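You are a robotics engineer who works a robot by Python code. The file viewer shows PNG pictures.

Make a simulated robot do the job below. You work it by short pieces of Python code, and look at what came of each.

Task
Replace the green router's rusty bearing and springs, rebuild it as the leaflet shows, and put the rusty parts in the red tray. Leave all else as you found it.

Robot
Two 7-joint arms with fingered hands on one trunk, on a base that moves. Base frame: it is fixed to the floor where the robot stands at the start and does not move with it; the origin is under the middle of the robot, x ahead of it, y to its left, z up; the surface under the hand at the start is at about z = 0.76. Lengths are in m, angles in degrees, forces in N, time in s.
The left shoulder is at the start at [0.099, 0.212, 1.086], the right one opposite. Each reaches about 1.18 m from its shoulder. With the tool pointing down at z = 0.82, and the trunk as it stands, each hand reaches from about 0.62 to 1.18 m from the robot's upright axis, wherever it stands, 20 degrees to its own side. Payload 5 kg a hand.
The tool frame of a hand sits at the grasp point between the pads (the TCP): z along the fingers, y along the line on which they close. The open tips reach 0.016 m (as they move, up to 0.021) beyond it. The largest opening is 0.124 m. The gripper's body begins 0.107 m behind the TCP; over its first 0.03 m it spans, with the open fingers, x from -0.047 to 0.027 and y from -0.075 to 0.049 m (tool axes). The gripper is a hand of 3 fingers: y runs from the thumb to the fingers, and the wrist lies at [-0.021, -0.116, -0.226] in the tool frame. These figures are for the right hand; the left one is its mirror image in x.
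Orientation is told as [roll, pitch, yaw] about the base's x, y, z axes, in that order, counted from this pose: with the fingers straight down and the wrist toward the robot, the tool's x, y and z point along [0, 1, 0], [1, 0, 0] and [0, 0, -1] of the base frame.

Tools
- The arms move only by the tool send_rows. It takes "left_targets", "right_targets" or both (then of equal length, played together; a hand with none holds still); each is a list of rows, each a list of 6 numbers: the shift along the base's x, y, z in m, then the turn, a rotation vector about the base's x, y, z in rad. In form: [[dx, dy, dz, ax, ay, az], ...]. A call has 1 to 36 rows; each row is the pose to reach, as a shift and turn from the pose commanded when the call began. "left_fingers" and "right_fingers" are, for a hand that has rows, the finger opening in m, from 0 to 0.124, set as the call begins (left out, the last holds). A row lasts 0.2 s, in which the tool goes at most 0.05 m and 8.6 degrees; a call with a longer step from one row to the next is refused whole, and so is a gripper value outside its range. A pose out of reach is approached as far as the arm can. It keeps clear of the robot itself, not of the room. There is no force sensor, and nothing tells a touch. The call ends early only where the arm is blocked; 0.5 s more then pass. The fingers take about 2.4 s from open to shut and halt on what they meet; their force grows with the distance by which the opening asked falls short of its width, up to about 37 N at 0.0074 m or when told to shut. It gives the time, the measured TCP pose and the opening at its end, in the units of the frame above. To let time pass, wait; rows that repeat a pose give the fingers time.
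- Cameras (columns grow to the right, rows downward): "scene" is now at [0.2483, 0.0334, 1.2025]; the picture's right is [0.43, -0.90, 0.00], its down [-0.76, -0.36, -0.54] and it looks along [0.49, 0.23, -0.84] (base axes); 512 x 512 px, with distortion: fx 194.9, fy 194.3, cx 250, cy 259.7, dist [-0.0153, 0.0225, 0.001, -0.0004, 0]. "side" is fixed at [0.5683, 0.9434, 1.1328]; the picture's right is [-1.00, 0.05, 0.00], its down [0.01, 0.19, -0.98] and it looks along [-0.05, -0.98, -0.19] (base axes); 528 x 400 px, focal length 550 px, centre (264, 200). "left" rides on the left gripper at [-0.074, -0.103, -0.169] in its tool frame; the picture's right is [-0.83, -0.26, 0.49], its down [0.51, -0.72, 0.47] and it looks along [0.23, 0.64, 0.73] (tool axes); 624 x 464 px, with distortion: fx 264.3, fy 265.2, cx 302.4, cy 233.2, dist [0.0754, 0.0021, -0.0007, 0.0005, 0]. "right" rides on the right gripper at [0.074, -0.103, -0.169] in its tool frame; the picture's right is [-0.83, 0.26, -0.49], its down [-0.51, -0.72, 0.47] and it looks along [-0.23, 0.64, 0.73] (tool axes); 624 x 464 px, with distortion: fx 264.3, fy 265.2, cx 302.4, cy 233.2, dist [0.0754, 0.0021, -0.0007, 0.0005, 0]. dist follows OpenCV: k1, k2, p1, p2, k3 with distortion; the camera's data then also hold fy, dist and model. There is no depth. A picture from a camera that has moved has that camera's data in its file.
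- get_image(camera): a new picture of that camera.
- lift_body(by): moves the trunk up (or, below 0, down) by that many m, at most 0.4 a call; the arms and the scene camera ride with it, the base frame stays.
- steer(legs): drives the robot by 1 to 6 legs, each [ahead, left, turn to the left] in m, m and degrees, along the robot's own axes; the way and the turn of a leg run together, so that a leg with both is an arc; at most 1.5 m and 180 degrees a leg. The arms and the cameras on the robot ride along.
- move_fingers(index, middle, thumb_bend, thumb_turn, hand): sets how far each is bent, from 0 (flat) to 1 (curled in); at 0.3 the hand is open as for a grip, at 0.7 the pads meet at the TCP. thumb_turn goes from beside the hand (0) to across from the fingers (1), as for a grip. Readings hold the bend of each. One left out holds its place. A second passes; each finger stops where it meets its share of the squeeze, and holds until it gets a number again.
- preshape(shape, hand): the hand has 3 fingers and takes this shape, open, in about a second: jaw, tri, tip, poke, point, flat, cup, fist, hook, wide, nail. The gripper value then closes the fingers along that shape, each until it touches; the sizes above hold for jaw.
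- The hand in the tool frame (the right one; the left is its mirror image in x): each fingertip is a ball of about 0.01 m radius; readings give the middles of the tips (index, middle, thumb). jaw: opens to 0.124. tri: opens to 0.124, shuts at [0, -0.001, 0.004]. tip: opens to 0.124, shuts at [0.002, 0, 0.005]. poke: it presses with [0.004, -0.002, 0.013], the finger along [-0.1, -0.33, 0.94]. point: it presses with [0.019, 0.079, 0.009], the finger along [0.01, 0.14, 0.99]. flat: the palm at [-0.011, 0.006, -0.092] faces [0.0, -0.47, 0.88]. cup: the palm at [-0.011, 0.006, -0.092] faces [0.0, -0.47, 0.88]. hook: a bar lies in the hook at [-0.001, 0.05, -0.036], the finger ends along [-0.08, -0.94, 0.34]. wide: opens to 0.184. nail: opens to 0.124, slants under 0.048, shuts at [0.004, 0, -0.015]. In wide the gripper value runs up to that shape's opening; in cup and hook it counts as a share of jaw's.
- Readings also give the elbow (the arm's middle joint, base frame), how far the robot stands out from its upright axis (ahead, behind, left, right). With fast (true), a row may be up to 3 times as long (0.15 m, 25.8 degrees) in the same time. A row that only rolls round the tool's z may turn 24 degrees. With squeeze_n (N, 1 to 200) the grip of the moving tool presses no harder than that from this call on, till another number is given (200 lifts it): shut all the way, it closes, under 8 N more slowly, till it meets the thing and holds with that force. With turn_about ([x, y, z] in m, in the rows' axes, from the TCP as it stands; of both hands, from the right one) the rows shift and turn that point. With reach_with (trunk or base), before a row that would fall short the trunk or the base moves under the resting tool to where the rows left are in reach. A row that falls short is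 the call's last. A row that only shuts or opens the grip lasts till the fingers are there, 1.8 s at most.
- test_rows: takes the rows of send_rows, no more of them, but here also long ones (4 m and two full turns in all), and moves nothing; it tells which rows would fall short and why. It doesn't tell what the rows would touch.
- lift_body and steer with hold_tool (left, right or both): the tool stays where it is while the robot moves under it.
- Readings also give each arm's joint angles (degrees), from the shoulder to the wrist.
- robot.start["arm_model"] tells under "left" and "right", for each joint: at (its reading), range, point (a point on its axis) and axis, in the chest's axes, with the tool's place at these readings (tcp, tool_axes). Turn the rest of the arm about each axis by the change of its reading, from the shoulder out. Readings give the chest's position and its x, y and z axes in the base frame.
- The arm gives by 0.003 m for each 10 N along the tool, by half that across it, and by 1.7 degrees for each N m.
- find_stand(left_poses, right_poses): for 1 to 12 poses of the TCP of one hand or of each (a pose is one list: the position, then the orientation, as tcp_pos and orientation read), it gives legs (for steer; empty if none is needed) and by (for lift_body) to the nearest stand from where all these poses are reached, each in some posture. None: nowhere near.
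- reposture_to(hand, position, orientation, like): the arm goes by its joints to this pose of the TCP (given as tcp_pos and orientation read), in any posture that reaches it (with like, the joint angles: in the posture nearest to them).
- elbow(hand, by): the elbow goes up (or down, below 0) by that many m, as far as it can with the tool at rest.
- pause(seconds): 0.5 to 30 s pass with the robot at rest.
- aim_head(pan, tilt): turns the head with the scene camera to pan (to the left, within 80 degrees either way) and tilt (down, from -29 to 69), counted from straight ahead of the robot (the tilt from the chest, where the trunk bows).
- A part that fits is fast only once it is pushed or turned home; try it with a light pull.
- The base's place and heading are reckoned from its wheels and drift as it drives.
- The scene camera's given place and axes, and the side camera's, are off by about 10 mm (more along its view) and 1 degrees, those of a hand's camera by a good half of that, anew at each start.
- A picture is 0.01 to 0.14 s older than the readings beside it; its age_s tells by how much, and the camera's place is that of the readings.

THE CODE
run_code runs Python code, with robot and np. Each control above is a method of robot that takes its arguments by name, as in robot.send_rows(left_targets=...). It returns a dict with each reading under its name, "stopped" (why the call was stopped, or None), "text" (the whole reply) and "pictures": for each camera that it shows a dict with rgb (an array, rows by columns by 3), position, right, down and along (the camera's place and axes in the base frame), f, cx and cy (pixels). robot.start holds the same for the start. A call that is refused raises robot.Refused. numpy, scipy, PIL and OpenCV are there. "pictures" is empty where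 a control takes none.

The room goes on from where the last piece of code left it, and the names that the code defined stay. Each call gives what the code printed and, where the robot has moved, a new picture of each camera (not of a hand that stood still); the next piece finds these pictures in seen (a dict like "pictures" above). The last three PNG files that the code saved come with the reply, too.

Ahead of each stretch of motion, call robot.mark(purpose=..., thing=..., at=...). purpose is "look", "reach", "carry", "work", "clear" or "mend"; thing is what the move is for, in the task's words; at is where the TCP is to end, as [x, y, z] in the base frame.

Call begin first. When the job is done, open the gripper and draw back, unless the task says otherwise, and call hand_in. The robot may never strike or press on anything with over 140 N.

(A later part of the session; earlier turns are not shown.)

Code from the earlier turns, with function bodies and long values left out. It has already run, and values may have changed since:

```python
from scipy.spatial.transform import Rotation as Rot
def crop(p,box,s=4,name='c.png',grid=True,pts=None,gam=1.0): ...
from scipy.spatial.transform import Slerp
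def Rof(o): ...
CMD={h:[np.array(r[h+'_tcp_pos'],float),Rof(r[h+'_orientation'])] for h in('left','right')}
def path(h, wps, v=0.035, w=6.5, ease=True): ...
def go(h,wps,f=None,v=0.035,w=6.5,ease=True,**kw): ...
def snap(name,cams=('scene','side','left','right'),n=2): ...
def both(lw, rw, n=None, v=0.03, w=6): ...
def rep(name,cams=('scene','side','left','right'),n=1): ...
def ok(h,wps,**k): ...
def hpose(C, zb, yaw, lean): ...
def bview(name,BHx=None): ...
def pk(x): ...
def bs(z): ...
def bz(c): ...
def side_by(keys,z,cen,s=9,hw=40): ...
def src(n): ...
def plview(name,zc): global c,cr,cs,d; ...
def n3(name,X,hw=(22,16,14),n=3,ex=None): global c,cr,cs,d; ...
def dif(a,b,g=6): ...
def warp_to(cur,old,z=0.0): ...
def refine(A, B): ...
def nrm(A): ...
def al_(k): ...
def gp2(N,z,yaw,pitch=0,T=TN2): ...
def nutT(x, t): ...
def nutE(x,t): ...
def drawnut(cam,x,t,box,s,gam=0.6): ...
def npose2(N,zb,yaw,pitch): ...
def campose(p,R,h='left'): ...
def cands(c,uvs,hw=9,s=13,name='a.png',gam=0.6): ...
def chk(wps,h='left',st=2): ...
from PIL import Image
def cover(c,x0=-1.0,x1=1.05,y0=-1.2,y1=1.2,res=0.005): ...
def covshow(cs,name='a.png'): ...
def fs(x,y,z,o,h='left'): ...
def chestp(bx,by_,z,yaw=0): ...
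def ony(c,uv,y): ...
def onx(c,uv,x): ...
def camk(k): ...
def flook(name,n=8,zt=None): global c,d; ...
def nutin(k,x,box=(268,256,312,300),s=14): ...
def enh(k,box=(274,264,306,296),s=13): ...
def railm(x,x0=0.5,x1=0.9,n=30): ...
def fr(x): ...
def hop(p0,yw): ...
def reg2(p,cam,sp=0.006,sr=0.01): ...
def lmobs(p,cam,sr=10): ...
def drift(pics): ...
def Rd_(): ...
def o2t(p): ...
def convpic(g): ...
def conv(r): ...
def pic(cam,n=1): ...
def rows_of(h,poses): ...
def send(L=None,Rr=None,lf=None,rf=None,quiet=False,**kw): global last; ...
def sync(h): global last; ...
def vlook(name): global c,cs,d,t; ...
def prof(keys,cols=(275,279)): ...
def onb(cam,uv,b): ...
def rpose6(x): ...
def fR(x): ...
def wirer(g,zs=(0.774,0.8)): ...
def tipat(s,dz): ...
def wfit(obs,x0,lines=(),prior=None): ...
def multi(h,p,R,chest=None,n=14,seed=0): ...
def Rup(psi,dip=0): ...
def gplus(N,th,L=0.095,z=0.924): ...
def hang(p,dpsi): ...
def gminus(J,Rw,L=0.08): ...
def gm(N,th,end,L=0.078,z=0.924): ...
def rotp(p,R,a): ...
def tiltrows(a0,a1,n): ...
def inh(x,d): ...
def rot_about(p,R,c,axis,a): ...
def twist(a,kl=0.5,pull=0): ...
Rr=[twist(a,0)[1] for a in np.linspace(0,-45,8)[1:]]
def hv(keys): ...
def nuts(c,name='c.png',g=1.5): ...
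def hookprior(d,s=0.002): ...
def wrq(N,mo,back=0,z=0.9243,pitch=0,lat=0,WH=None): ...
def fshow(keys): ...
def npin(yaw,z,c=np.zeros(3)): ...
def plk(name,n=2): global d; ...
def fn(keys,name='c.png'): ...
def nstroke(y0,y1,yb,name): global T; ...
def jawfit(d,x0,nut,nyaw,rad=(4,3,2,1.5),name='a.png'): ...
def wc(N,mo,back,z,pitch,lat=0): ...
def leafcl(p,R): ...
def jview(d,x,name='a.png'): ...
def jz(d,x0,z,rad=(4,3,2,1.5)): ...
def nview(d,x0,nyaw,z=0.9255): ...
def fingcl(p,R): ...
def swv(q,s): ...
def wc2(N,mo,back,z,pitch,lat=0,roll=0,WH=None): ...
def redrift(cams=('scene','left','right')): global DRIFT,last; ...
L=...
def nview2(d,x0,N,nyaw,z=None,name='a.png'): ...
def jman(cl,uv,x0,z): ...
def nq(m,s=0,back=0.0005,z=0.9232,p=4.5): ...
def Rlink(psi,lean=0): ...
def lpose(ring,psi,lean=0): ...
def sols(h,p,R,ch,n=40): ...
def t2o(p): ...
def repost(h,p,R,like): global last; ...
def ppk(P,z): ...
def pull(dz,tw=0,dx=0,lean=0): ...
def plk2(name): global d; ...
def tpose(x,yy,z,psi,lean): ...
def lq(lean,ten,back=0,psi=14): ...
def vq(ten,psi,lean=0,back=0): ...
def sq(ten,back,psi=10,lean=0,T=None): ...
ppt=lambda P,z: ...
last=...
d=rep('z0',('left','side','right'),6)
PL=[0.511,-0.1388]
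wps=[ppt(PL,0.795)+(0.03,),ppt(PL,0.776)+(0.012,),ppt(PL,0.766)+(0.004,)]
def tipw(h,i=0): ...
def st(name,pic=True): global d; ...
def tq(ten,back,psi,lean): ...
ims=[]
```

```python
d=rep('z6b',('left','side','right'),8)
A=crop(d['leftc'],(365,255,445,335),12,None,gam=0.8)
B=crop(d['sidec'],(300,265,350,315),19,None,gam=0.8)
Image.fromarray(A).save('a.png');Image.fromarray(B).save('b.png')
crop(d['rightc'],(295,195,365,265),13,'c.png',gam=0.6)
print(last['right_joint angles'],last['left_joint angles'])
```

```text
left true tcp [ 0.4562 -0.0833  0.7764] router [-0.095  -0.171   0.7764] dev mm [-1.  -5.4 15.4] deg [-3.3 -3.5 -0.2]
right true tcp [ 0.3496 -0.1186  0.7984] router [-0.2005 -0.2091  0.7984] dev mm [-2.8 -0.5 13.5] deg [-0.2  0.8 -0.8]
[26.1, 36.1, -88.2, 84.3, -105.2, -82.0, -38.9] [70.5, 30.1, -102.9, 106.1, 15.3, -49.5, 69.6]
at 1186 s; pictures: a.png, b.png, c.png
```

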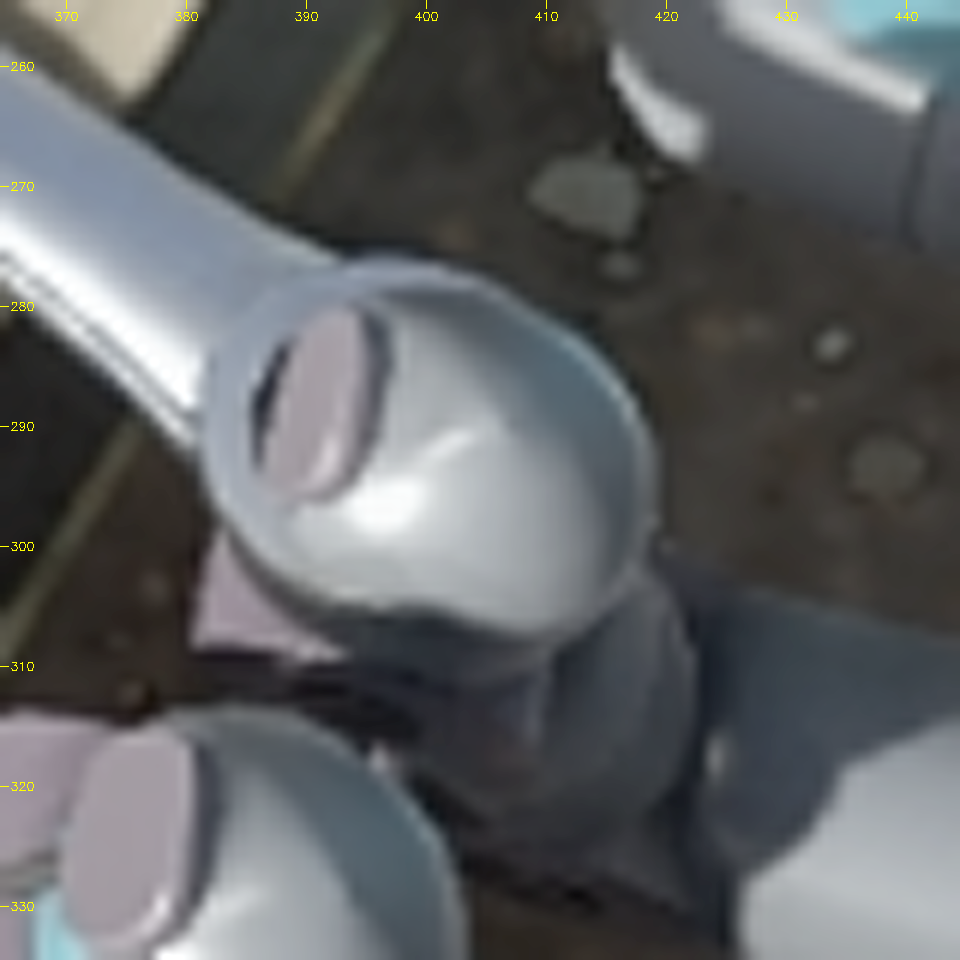

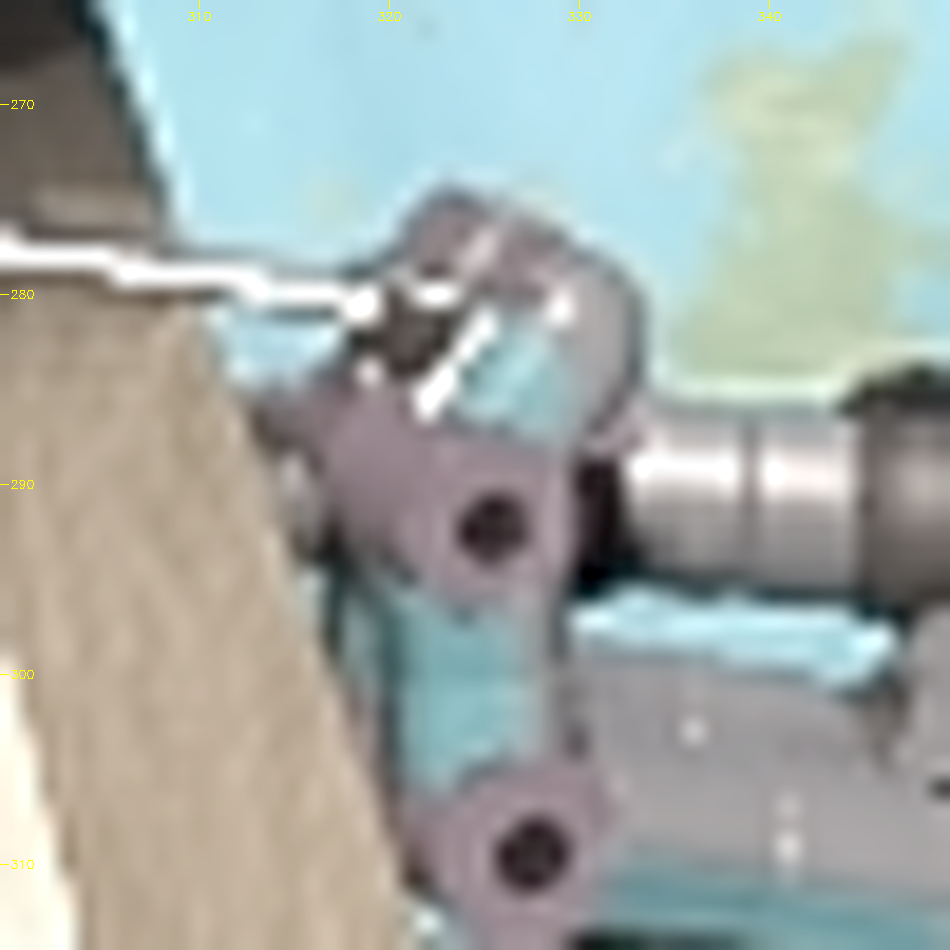

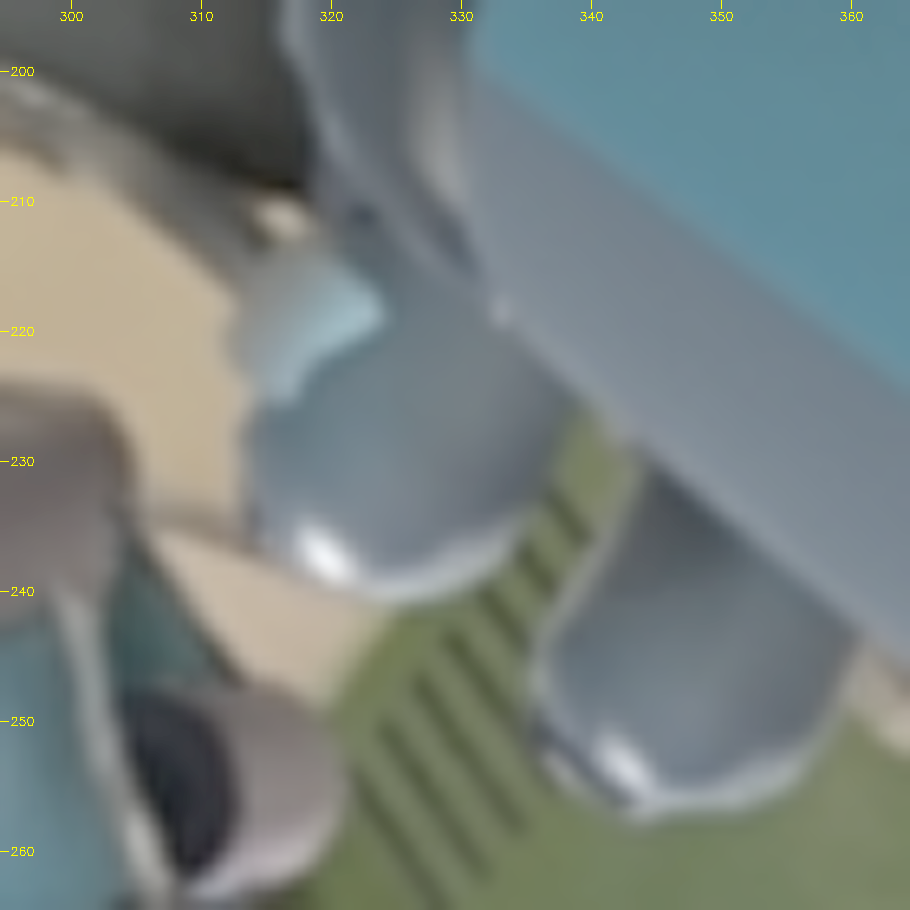

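```python
ims=[]
PL2=[0.511,-0.1358]
r=go('left',[ppt(PL2,0.751)+(0.003,)],quiet=True);ims.append(st('z7'))
Image.fromarray(np.hstack(ims)).save('a.png')
crop(d['left'],(250,160,445,335),6,'b.png',gam=0.8);
```

```text
z7 Rtip [ 0.3805 -0.1184  0.7644] intool [0.0104, 0.0427, -0.0155] bend 0.55 err [-1.6 -0.5 15.4] [-0.   1.3 -0.9]
    Ltip [ 0.5107 -0.1421  0.7752] [-0.019, 0.0791, 0.0009] err [-0.1 -6.3 17.8] [-3.6 -3.7 -0.2]
at 1188 s; pictures: scene, left, side, a.png, b.png
```

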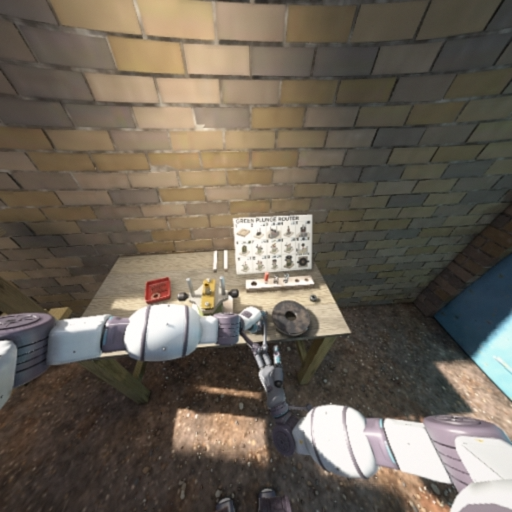

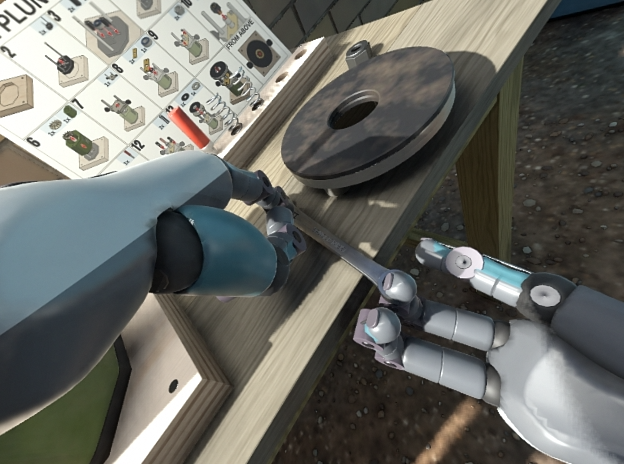

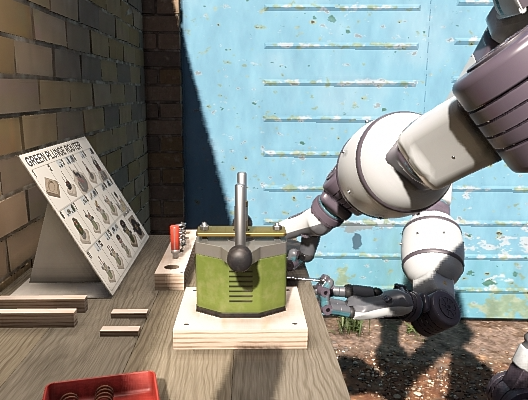

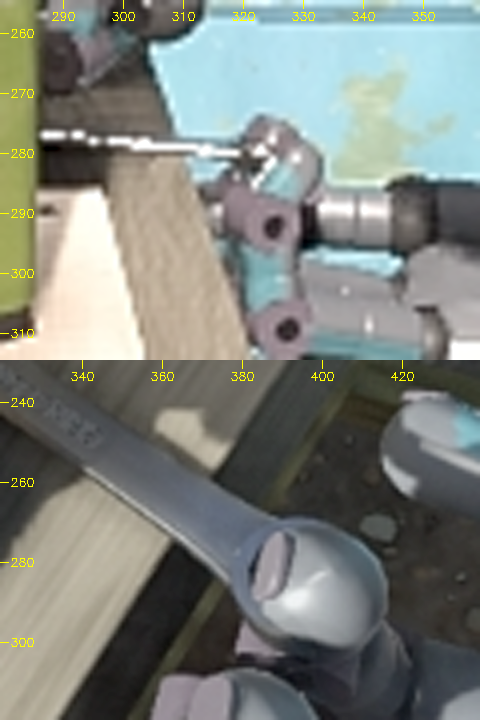

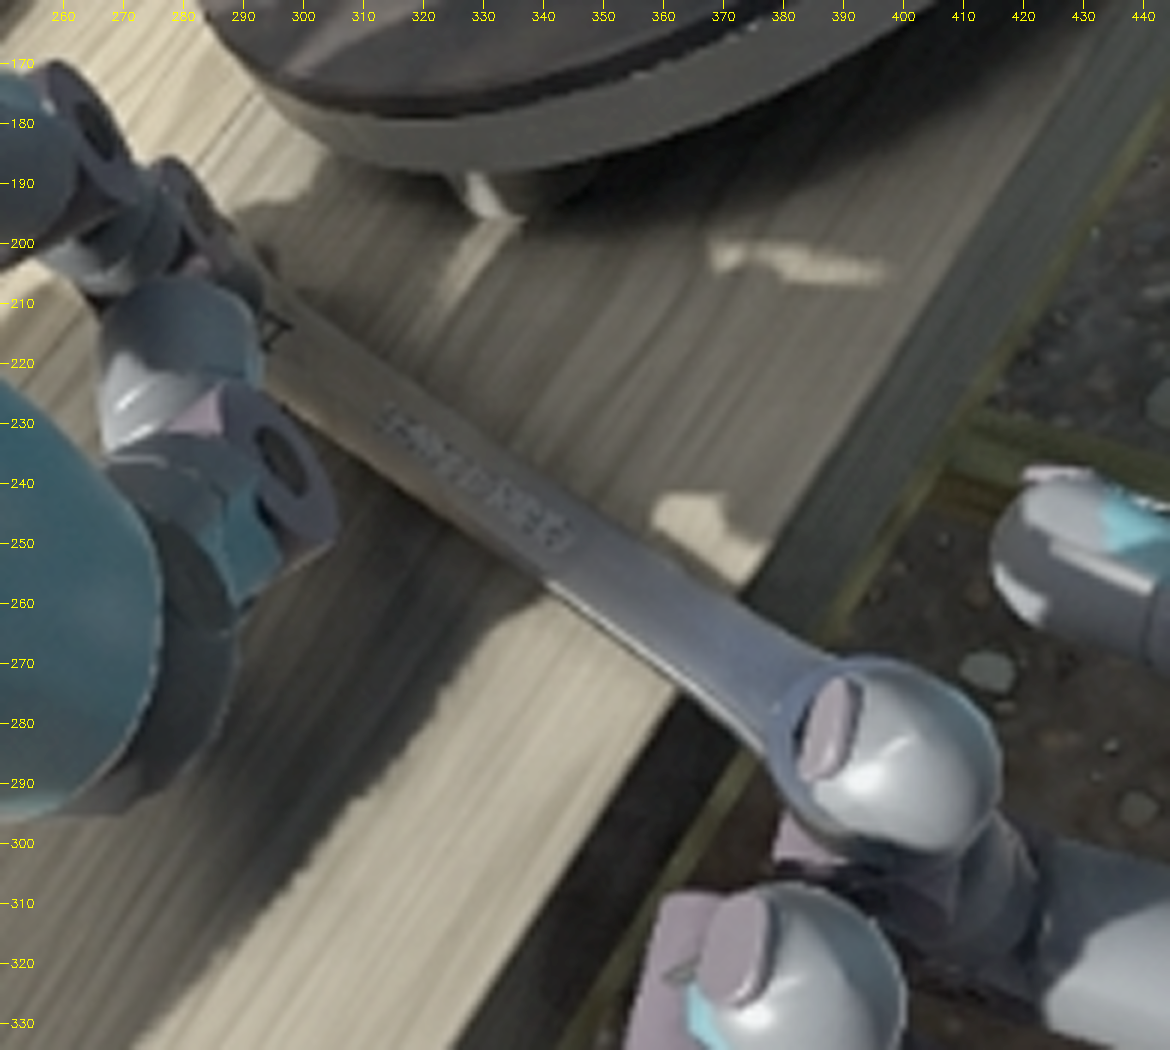

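```python
ims=[]
print(ok('right',[sq(0.023,0.016,14,25),sq(0.023,0.014,14,5)]))
r=go('right',[sq(0.023,0.016,14,25)],w=3,quiet=True);ims.append(st('z8'))
if tipw('right')[2]>0.755:
    r=go('right',[sq(0.023,0.014,14,8)],w=3,quiet=True);ims.append(st('z9'))
Image.fromarray(np.hstack(ims)).save('a.png')
crop(d['left'],(250,160,445,335),6,'b.png',gam=0.8);
```

```text
True
z8 Rtip [ 0.3812 -0.1191  0.7643] intool [0.011, 0.0382, -0.0192] bend 0.61 err [ 3.3  0.9 18.8] [-0.1 -0.2 -0.7]
    Ltip [ 0.5114 -0.1398  0.7724] [-0.0187, 0.0778, 0.0] err [ 1.3 -5.2 14.9] [-3.2 -3.4  0.1]
z9 Rtip [ 0.3788 -0.1202  0.7648] intool [0.0112, 0.0357, -0.0248] bend 0.66 err [ 3.7  1.9 19.9] [-0.7 -1.1 -0. ]
    Ltip [ 0.5092 -0.1389  0.7731] [-0.019, 0.0769, -0.0007] err [ 0.1 -4.6 15.1] [-3.2 -3.3  0.1]
at 1192 s; pictures: scene, right, left, side, a.png, b.png
```

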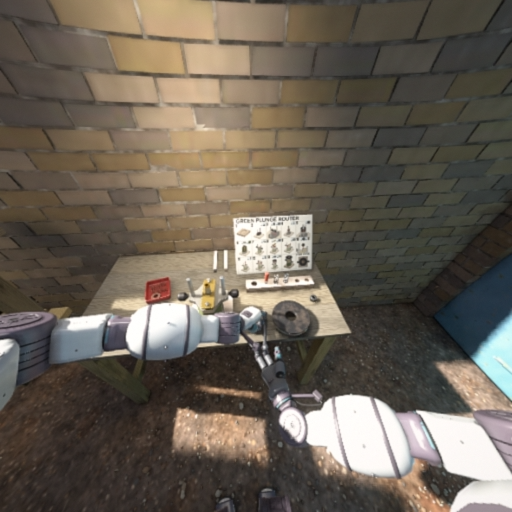

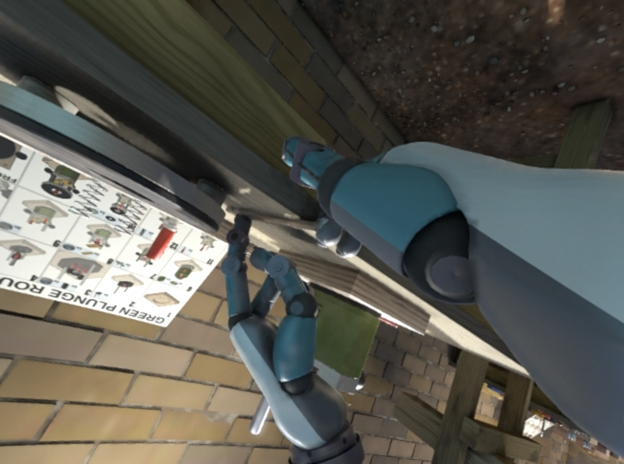

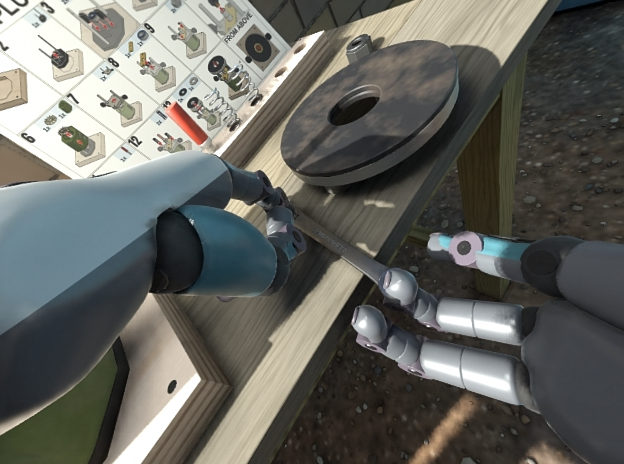

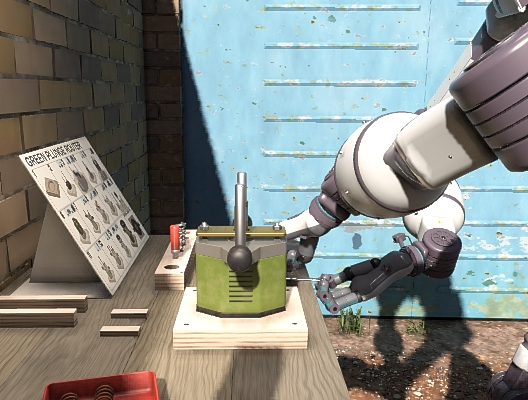

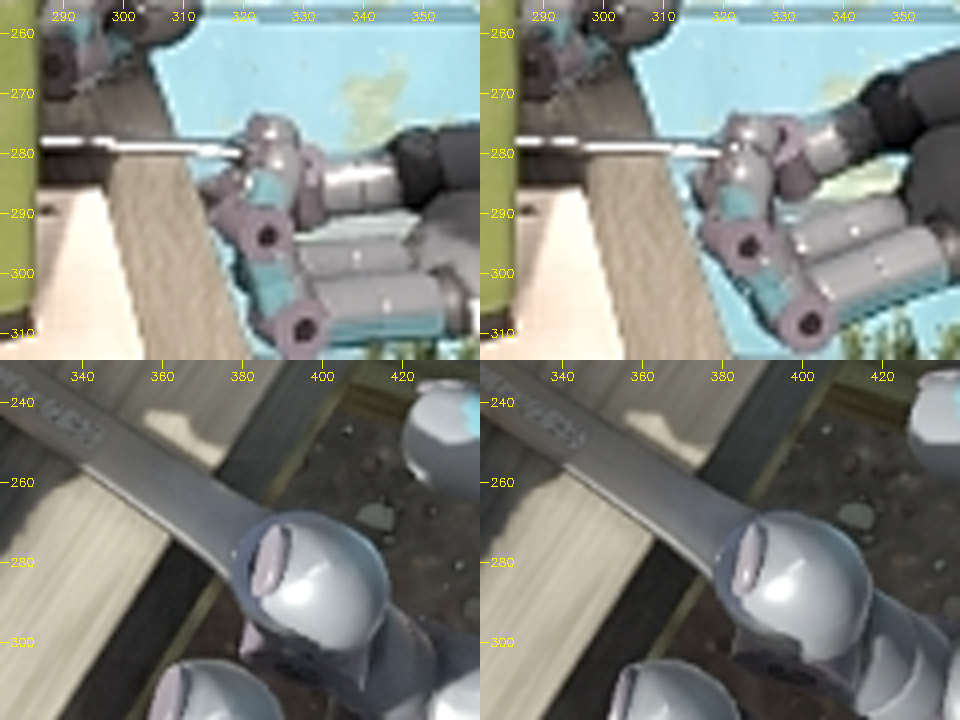

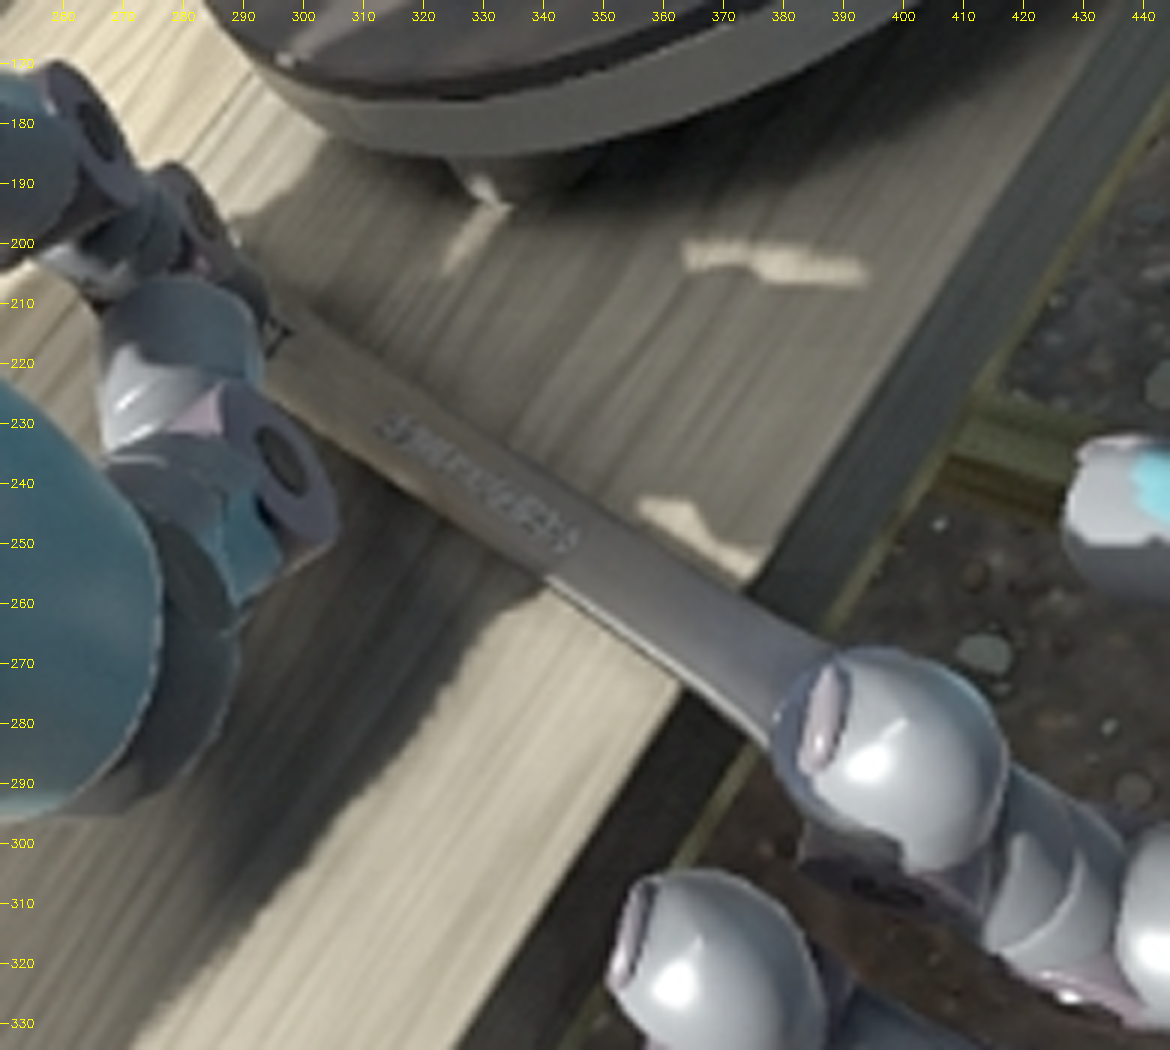

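```python
ims=[]
def tw(a,b,ten,back,lean,step=4):
    n=max(1,int(np.ceil(abs(b-a)/step)))
    return [sq(ten,back,a+(b-a)*(i+1)/n,lean) for i in range(n)]
A=tw(14,38,0.023,0.014,5);B=tw(38,-14,0.023,0.014,5)
print(ok('right',A+B))
r=send(Rr=A,quiet=True);ims.append(st('z10'))
Image.fromarray(np.hstack(ims)).save('a.png')
crop(d['left'],(250,160,475,355),5,'b.png',gam=0.8);
```

```text
True
z10 Rtip [ 0.3837 -0.1215  0.7661] intool [0.0114, 0.0352, -0.0198] bend 0.65 err [ 3.9 -0.  18.4] [-0.6 -1.3 -1.1]
    Ltip [ 0.5091 -0.1389  0.7733] [-0.019, 0.0769, -0.0007] err [-0.1 -4.7 15.3] [-3.1 -3.3  0.2]
at 1194 s; pictures: scene, right, side, a.png, b.png
```

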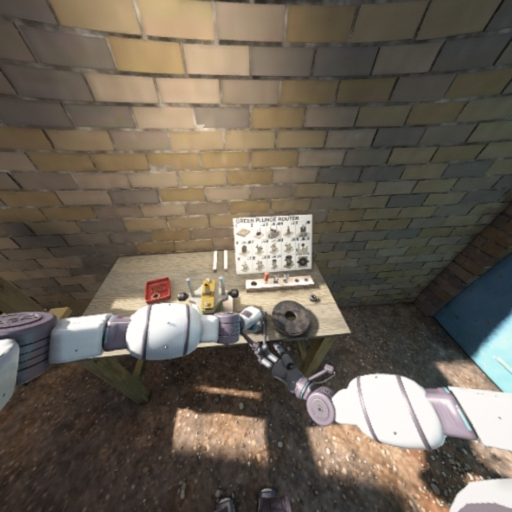

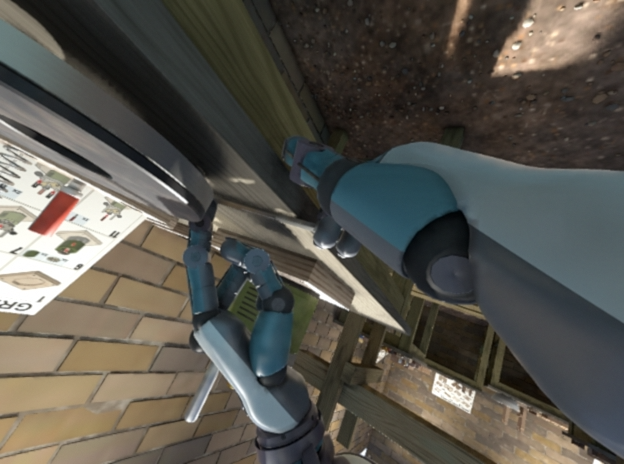

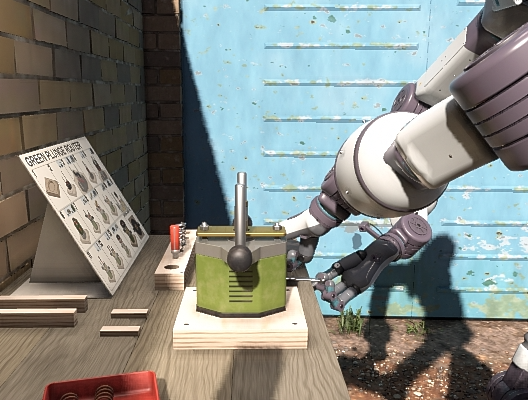

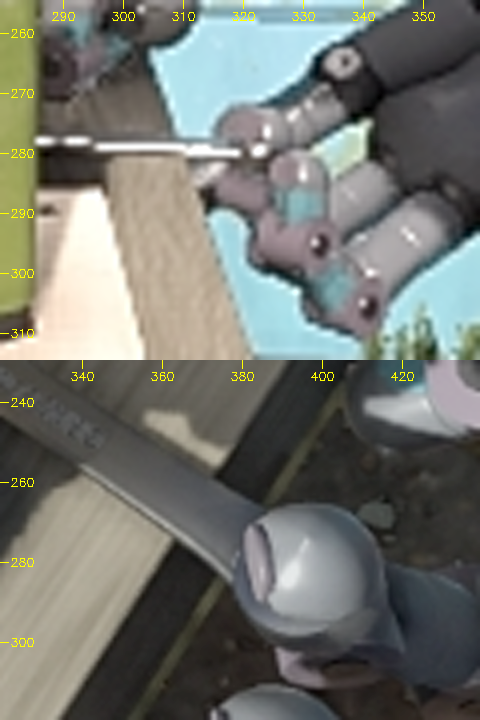

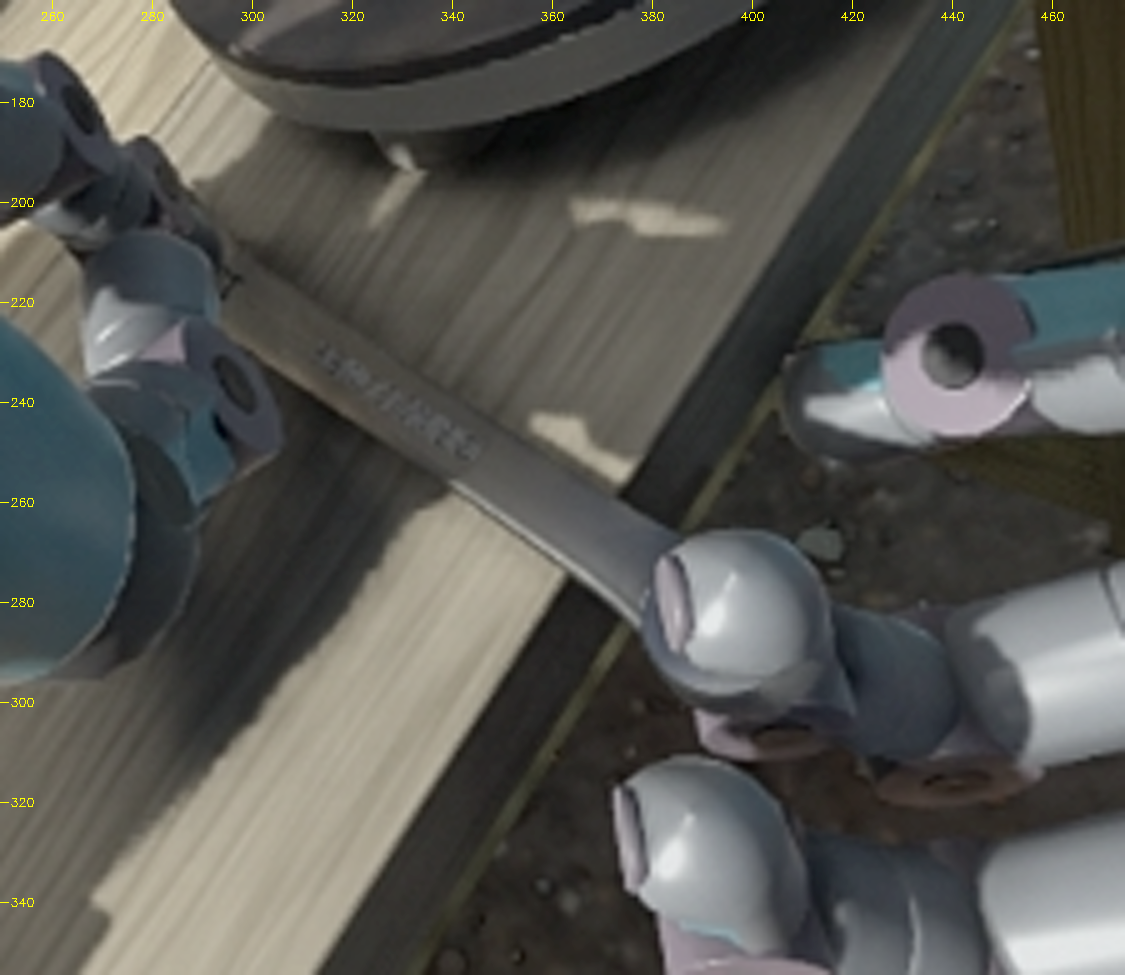

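```python
ims=[]
A=[sq(0.023-0.026*min(1,(i+1)/4),0.013,38-36*(i+1)/9,5+3*(i+1)/9) for i in range(9)]
print(ok('right',A+[sq(-0.003,0.030,2,8)]))
r=send(Rr=A,quiet=True);ims.append(st('z11'))
r=go('right',[sq(-0.003,0.029,2,8)+(0.004,)],quiet=True);ims.append(st('z12'))
Image.fromarray(np.hstack(ims)).save('a.png')
crop(d['left'],(250,160,475,355),5,'b.png',gam=0.8);
```

```text
True
z11 Rtip [ 0.3843 -0.1172  0.7671] intool [0.0125, 0.0479, -0.019] bend 0.53 err [-1.8  2.8  4.4] [ 0.2 -0.   0.5]
    Ltip [ 0.5108 -0.1396  0.7725] [-0.019, 0.0769, -0.0007] err [ 1.9 -5.1 14.8] [-3.1 -3.1 -0.1]
z12 Rtip [ 0.3761 -0.1214  0.7696] intool [0.0125, 0.0451, -0.0189] bend 0.56 err [ 5.9 -0.3  4.1] [-0.6 -1.7  0.3]
    Ltip [ 0.5061 -0.1385  0.7727] [-0.0184, 0.0737, 0.0008] err [ 0.  -5.8 15.8] [-3.9 -3.2 -0.8]
at 1198 s; pictures: scene, right, side, a.png, b.png
```

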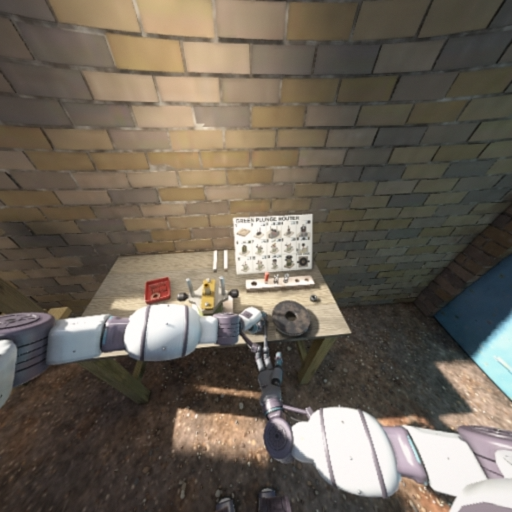

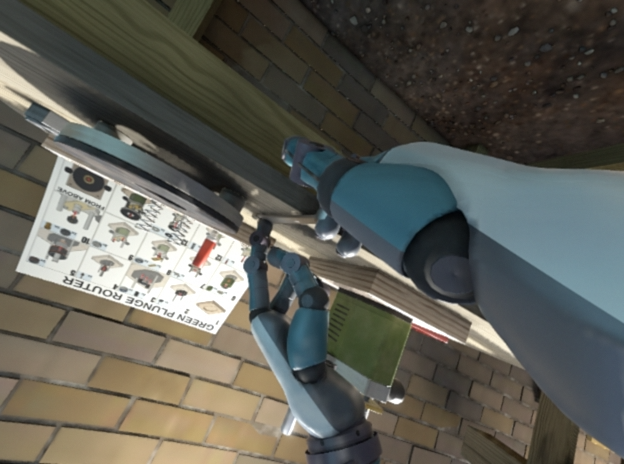

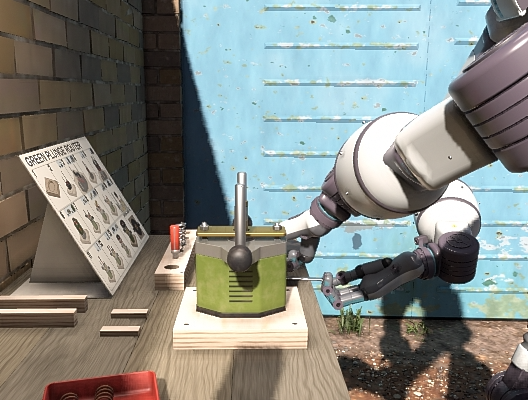

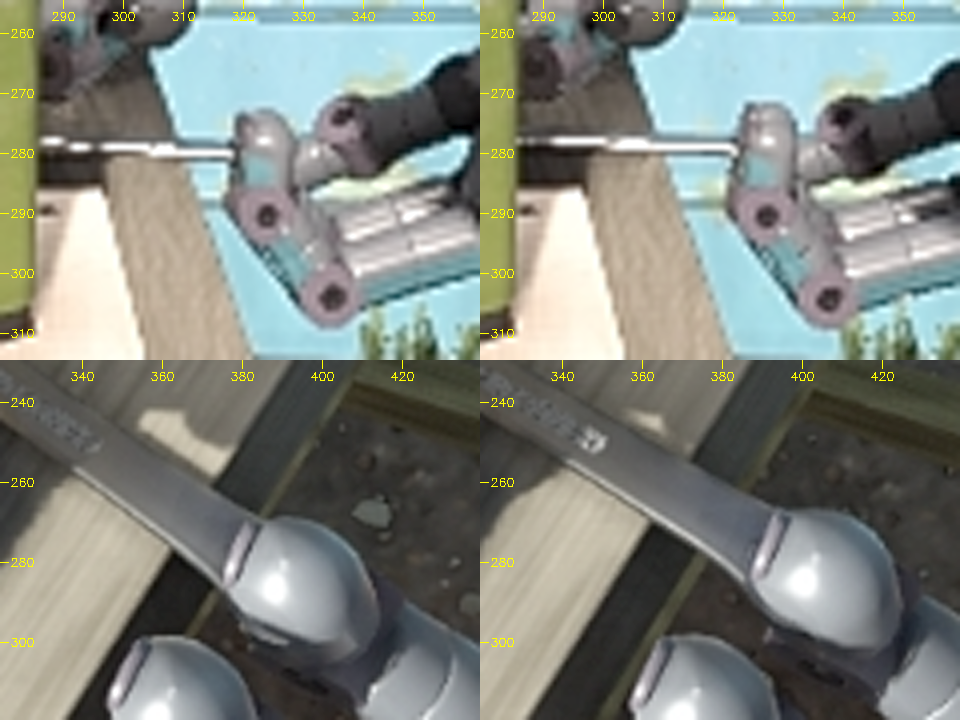

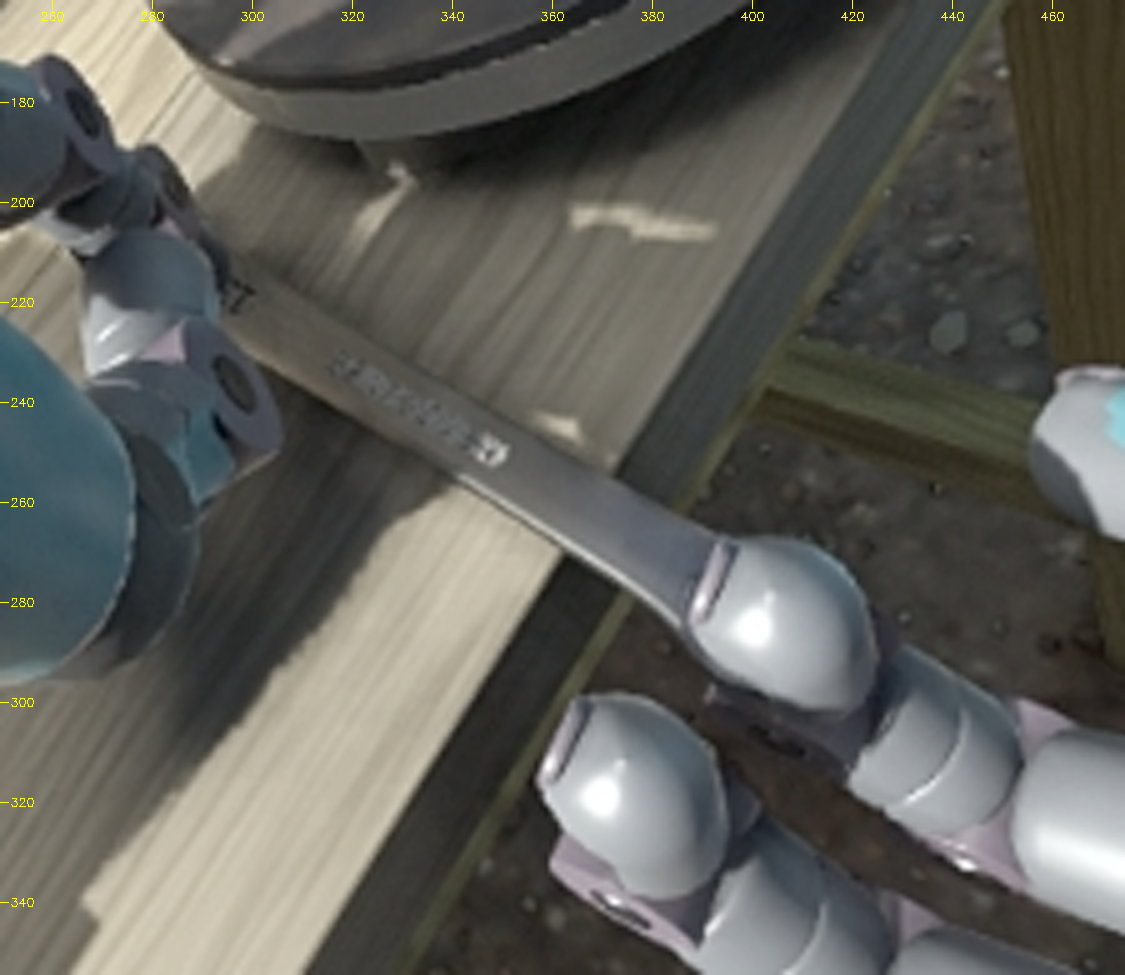

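```python
ims=[]
PL3=[0.515,-0.1365]
L,Rr=both([ppt(PL3,0.750)],[sq(-0.003,0.038,2,8)],0.003,3)
r=send(L,Rr,quiet=True);ims.append(st('z13'))
c1=crop(d['left'],(330,230,450,330),7,None,gam=0.8)
r=go('right',[sq(0.012,0.038,2,8)+(0.004,)],quiet=True);ims.append(st('z14'))
Image.fromarray(np.hstack(ims)).save('a.png')
Image.fromarray(np.hstack([c1,crop(d['left'],(330,230,450,330),7,None,gam=0.8)])).save('b.png')
```

```text
Traceback (most recent call last):
  File "code566", line 3, in <module>
    L,Rr=both([ppt(PL3,0.750)],[sq(-0.003,0.038,2,8)],0.003,3)
         ~~~~^^^^^^^^^^^^^^^^^^^^^^^^^^^^^^^^^^^^^^^^^^^^^^^^^
  File "code22", line 9, in both
    return res('left',a),res('right',b)
           ~~~^^^^^^^^^^
  File "code22", line 8, in res
    return [(np.array([np.interp(u,t,pp[:,k]) for k in range(3)]),sl(u).as_matrix()) for u in s]
                                                                  ~~^^^
ValueError: Interpolation times must be within the range [0.0, 1.0], both inclusive.
at 1198 s; pictures: none, as the robot has not moved
```

```python
def both(lw,rw,v=0.035,w=6.5):
    a=path('left',lw,v,w);b=path('right',rw,v,w);n=max(len(a),len(b))
    def res(h,ps):
        ps=[tuple(CMD[h])]+list(ps);t=np.linspace(0,1,len(ps));s=np.linspace(0,1,n+1)[1:]
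        pp=np.array([p for p,_ in ps]);S_=Slerp(t,Rot.from_matrix(np.array([R for _,R in ps])))
        return [(np.array([np.interp(u,t,pp[:,k]) for k in range(3)]),S_(min(max(u,0),1)).as_matrix()) for u in s]
    return res('left',a),res('right',b)
from scipy.spatial.transform import Slerp
ims=[]
L,Rr=both([ppt(PL3,0.750)],[sq(-0.003,0.038,2,8)],0.003,3);print(len(L))
r=send(L,Rr,quiet=True);ims.append(st('z13'))
c1=crop(d['left'],(330,230,450,330),7,None,gam=0.8)
r=go('right',[sq(0.012,0.038,2,8)+(0.004,)],quiet=True);ims.append(st('z14'))
Image.fromarray(np.hstack(ims)).save('a.png')
Image.fromarray(np.hstack([c1,crop(d['left'],(330,230,450,330),7,None,gam=0.8)])).save('b.png')
```

```text
5
z13 Rtip [ 0.3706 -0.1223  0.7701] intool [0.0123, 0.0441, -0.0185] bend 0.57 err [ 8.8 -1.2  3.4] [-0.8 -2.5  0.3]
    Ltip [ 0.4992 -0.141   0.7716] [-0.0203, 0.0721, 0.0016] err [-7.4 -6.  16.3] [-4.2 -3.3 -1.9]
z14 Rtip [ 0.3695 -0.1205  0.7681] intool [0.0107, 0.0373, -0.0189] bend 0.64 err [11.7 -0.1 10.6] [-1.1 -2.4  0.2]
    Ltip [ 0.501  -0.1408  0.7715] [-0.0183, 0.0764, -0.0001] err [-9.5 -4.5 14.3] [-4.  -3.3 -2.5]
at 1201 s; pictures: scene, right, left, side, a.png, b.png
```

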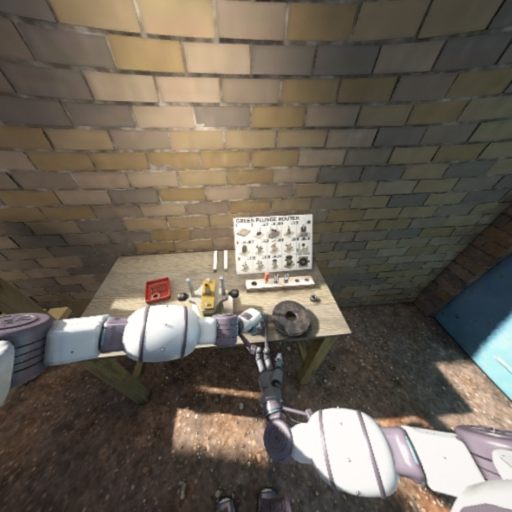

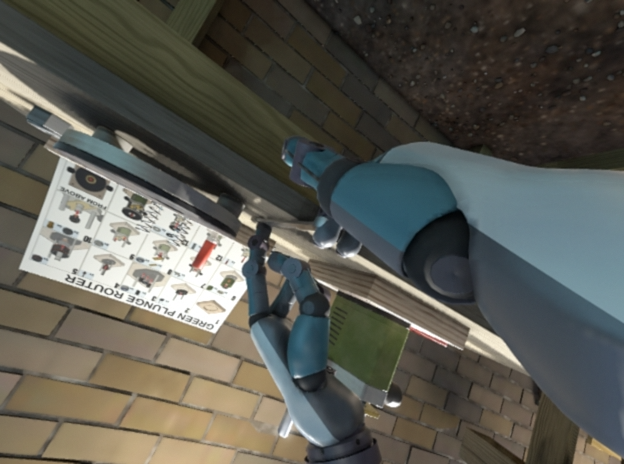

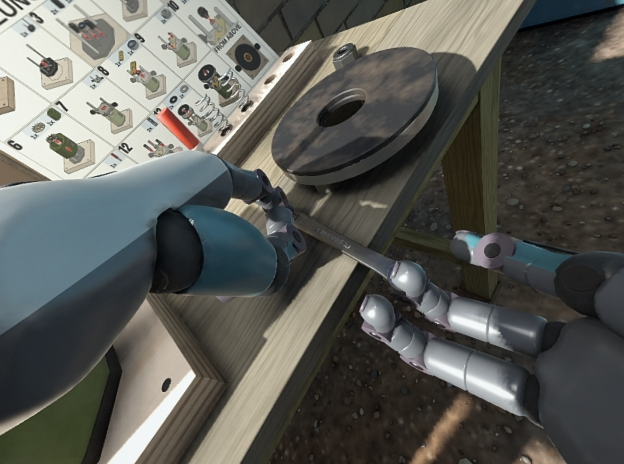

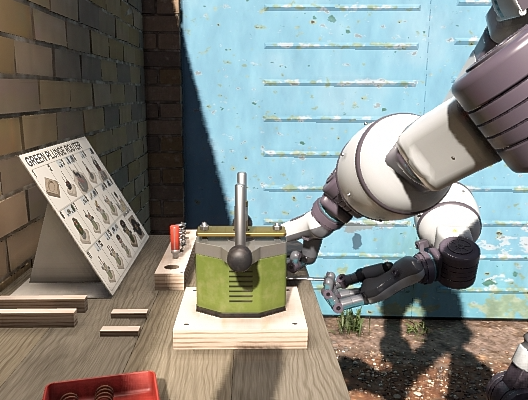

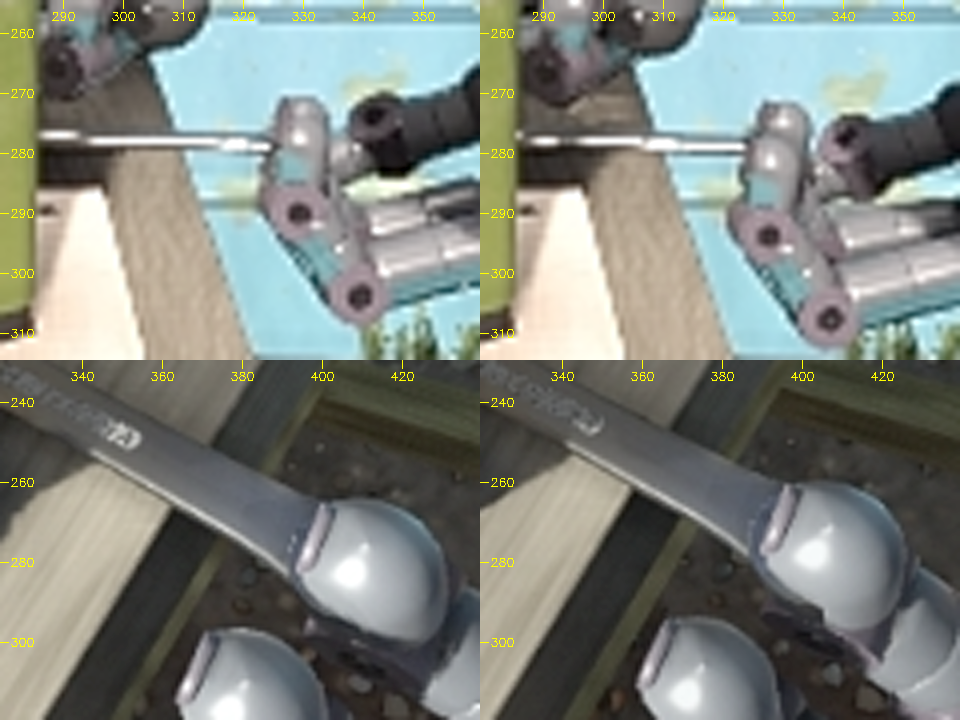

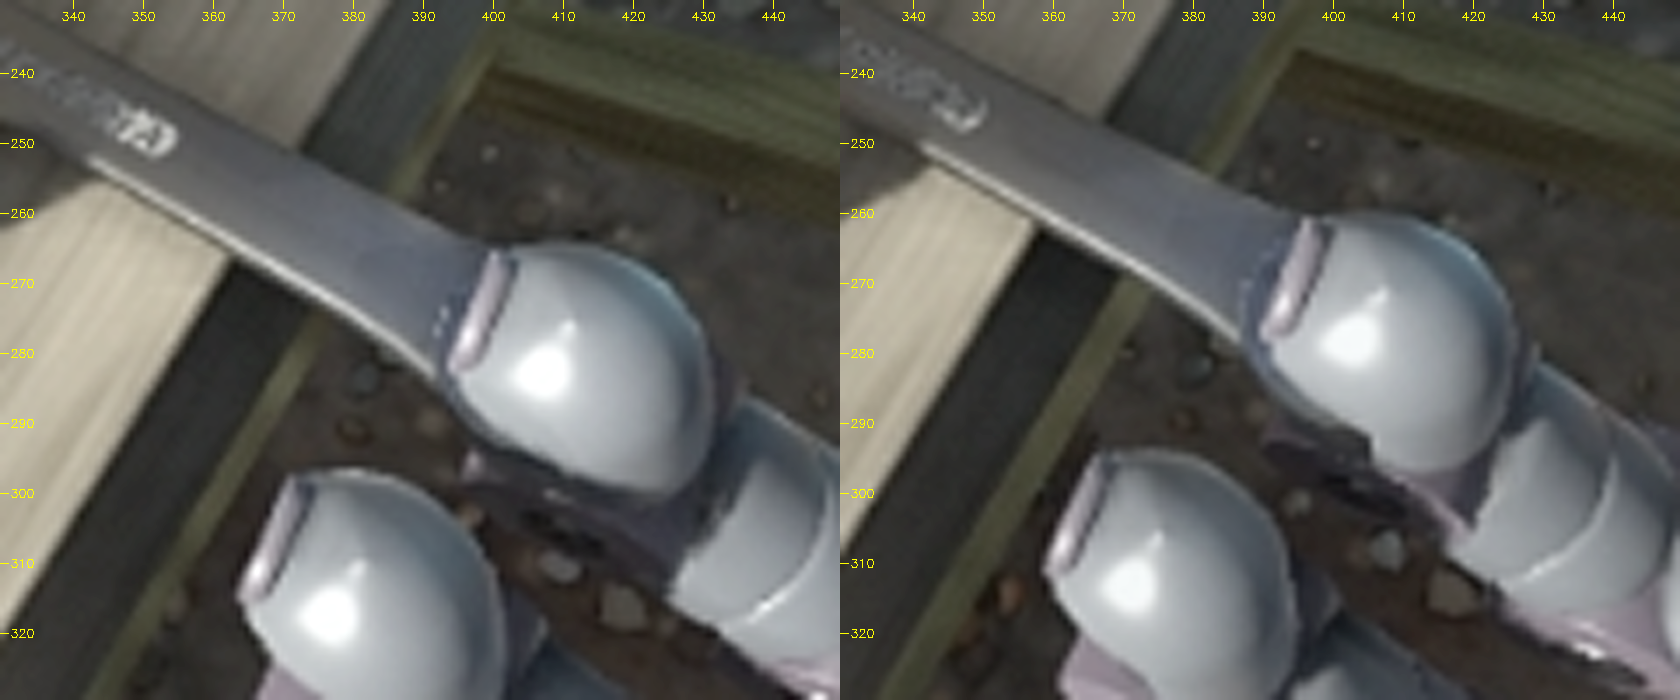

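```python
def both(lw,rw,n=None,v=0.03,w=6):
    a=path('left',lw,v,w);b=path('right',rw,v,w);n=n or max(len(a),len(b))
    def res(h,ps):
        ps=[tuple(CMD[h])]+ps;t=np.linspace(0,1,len(ps));s=np.arange(1,n+1)/n
        pp=np.array([p[0] for p in ps]);S_=Slerp(t,Rot.from_matrix(np.array([p[1] for p in ps])))
        return [(np.array([np.interp(u,t,pp[:,k]) for k in range(3)]),S_(min(u,1)).as_matrix()) for u in s]
    return res('left',a),res('right',b)
ims=[]
r=go('right',[sq(0.024,0.041,2,12)+(0.004,)],quiet=True);ims.append(st('z15'))
Image.fromarray(np.hstack(ims)).save('a.png')
crop(d['left'],(330,230,450,330),9,'b.png',gam=0.8);
```

```text
z15 Rtip [ 0.3697 -0.1225  0.7664] intool [0.0119, 0.0381, -0.0187] bend 0.62 err [13.8 -1.  21.4] [-1.1 -3.1  0.3]
    Ltip [ 0.4999 -0.1428  0.7704] [-0.0192, 0.079, -0.0005] err [-12.   -4.1  12.8] [-3.9 -3.2 -2.6]
at 1203 s; pictures: scene, right, left, side, a.png, b.png
```

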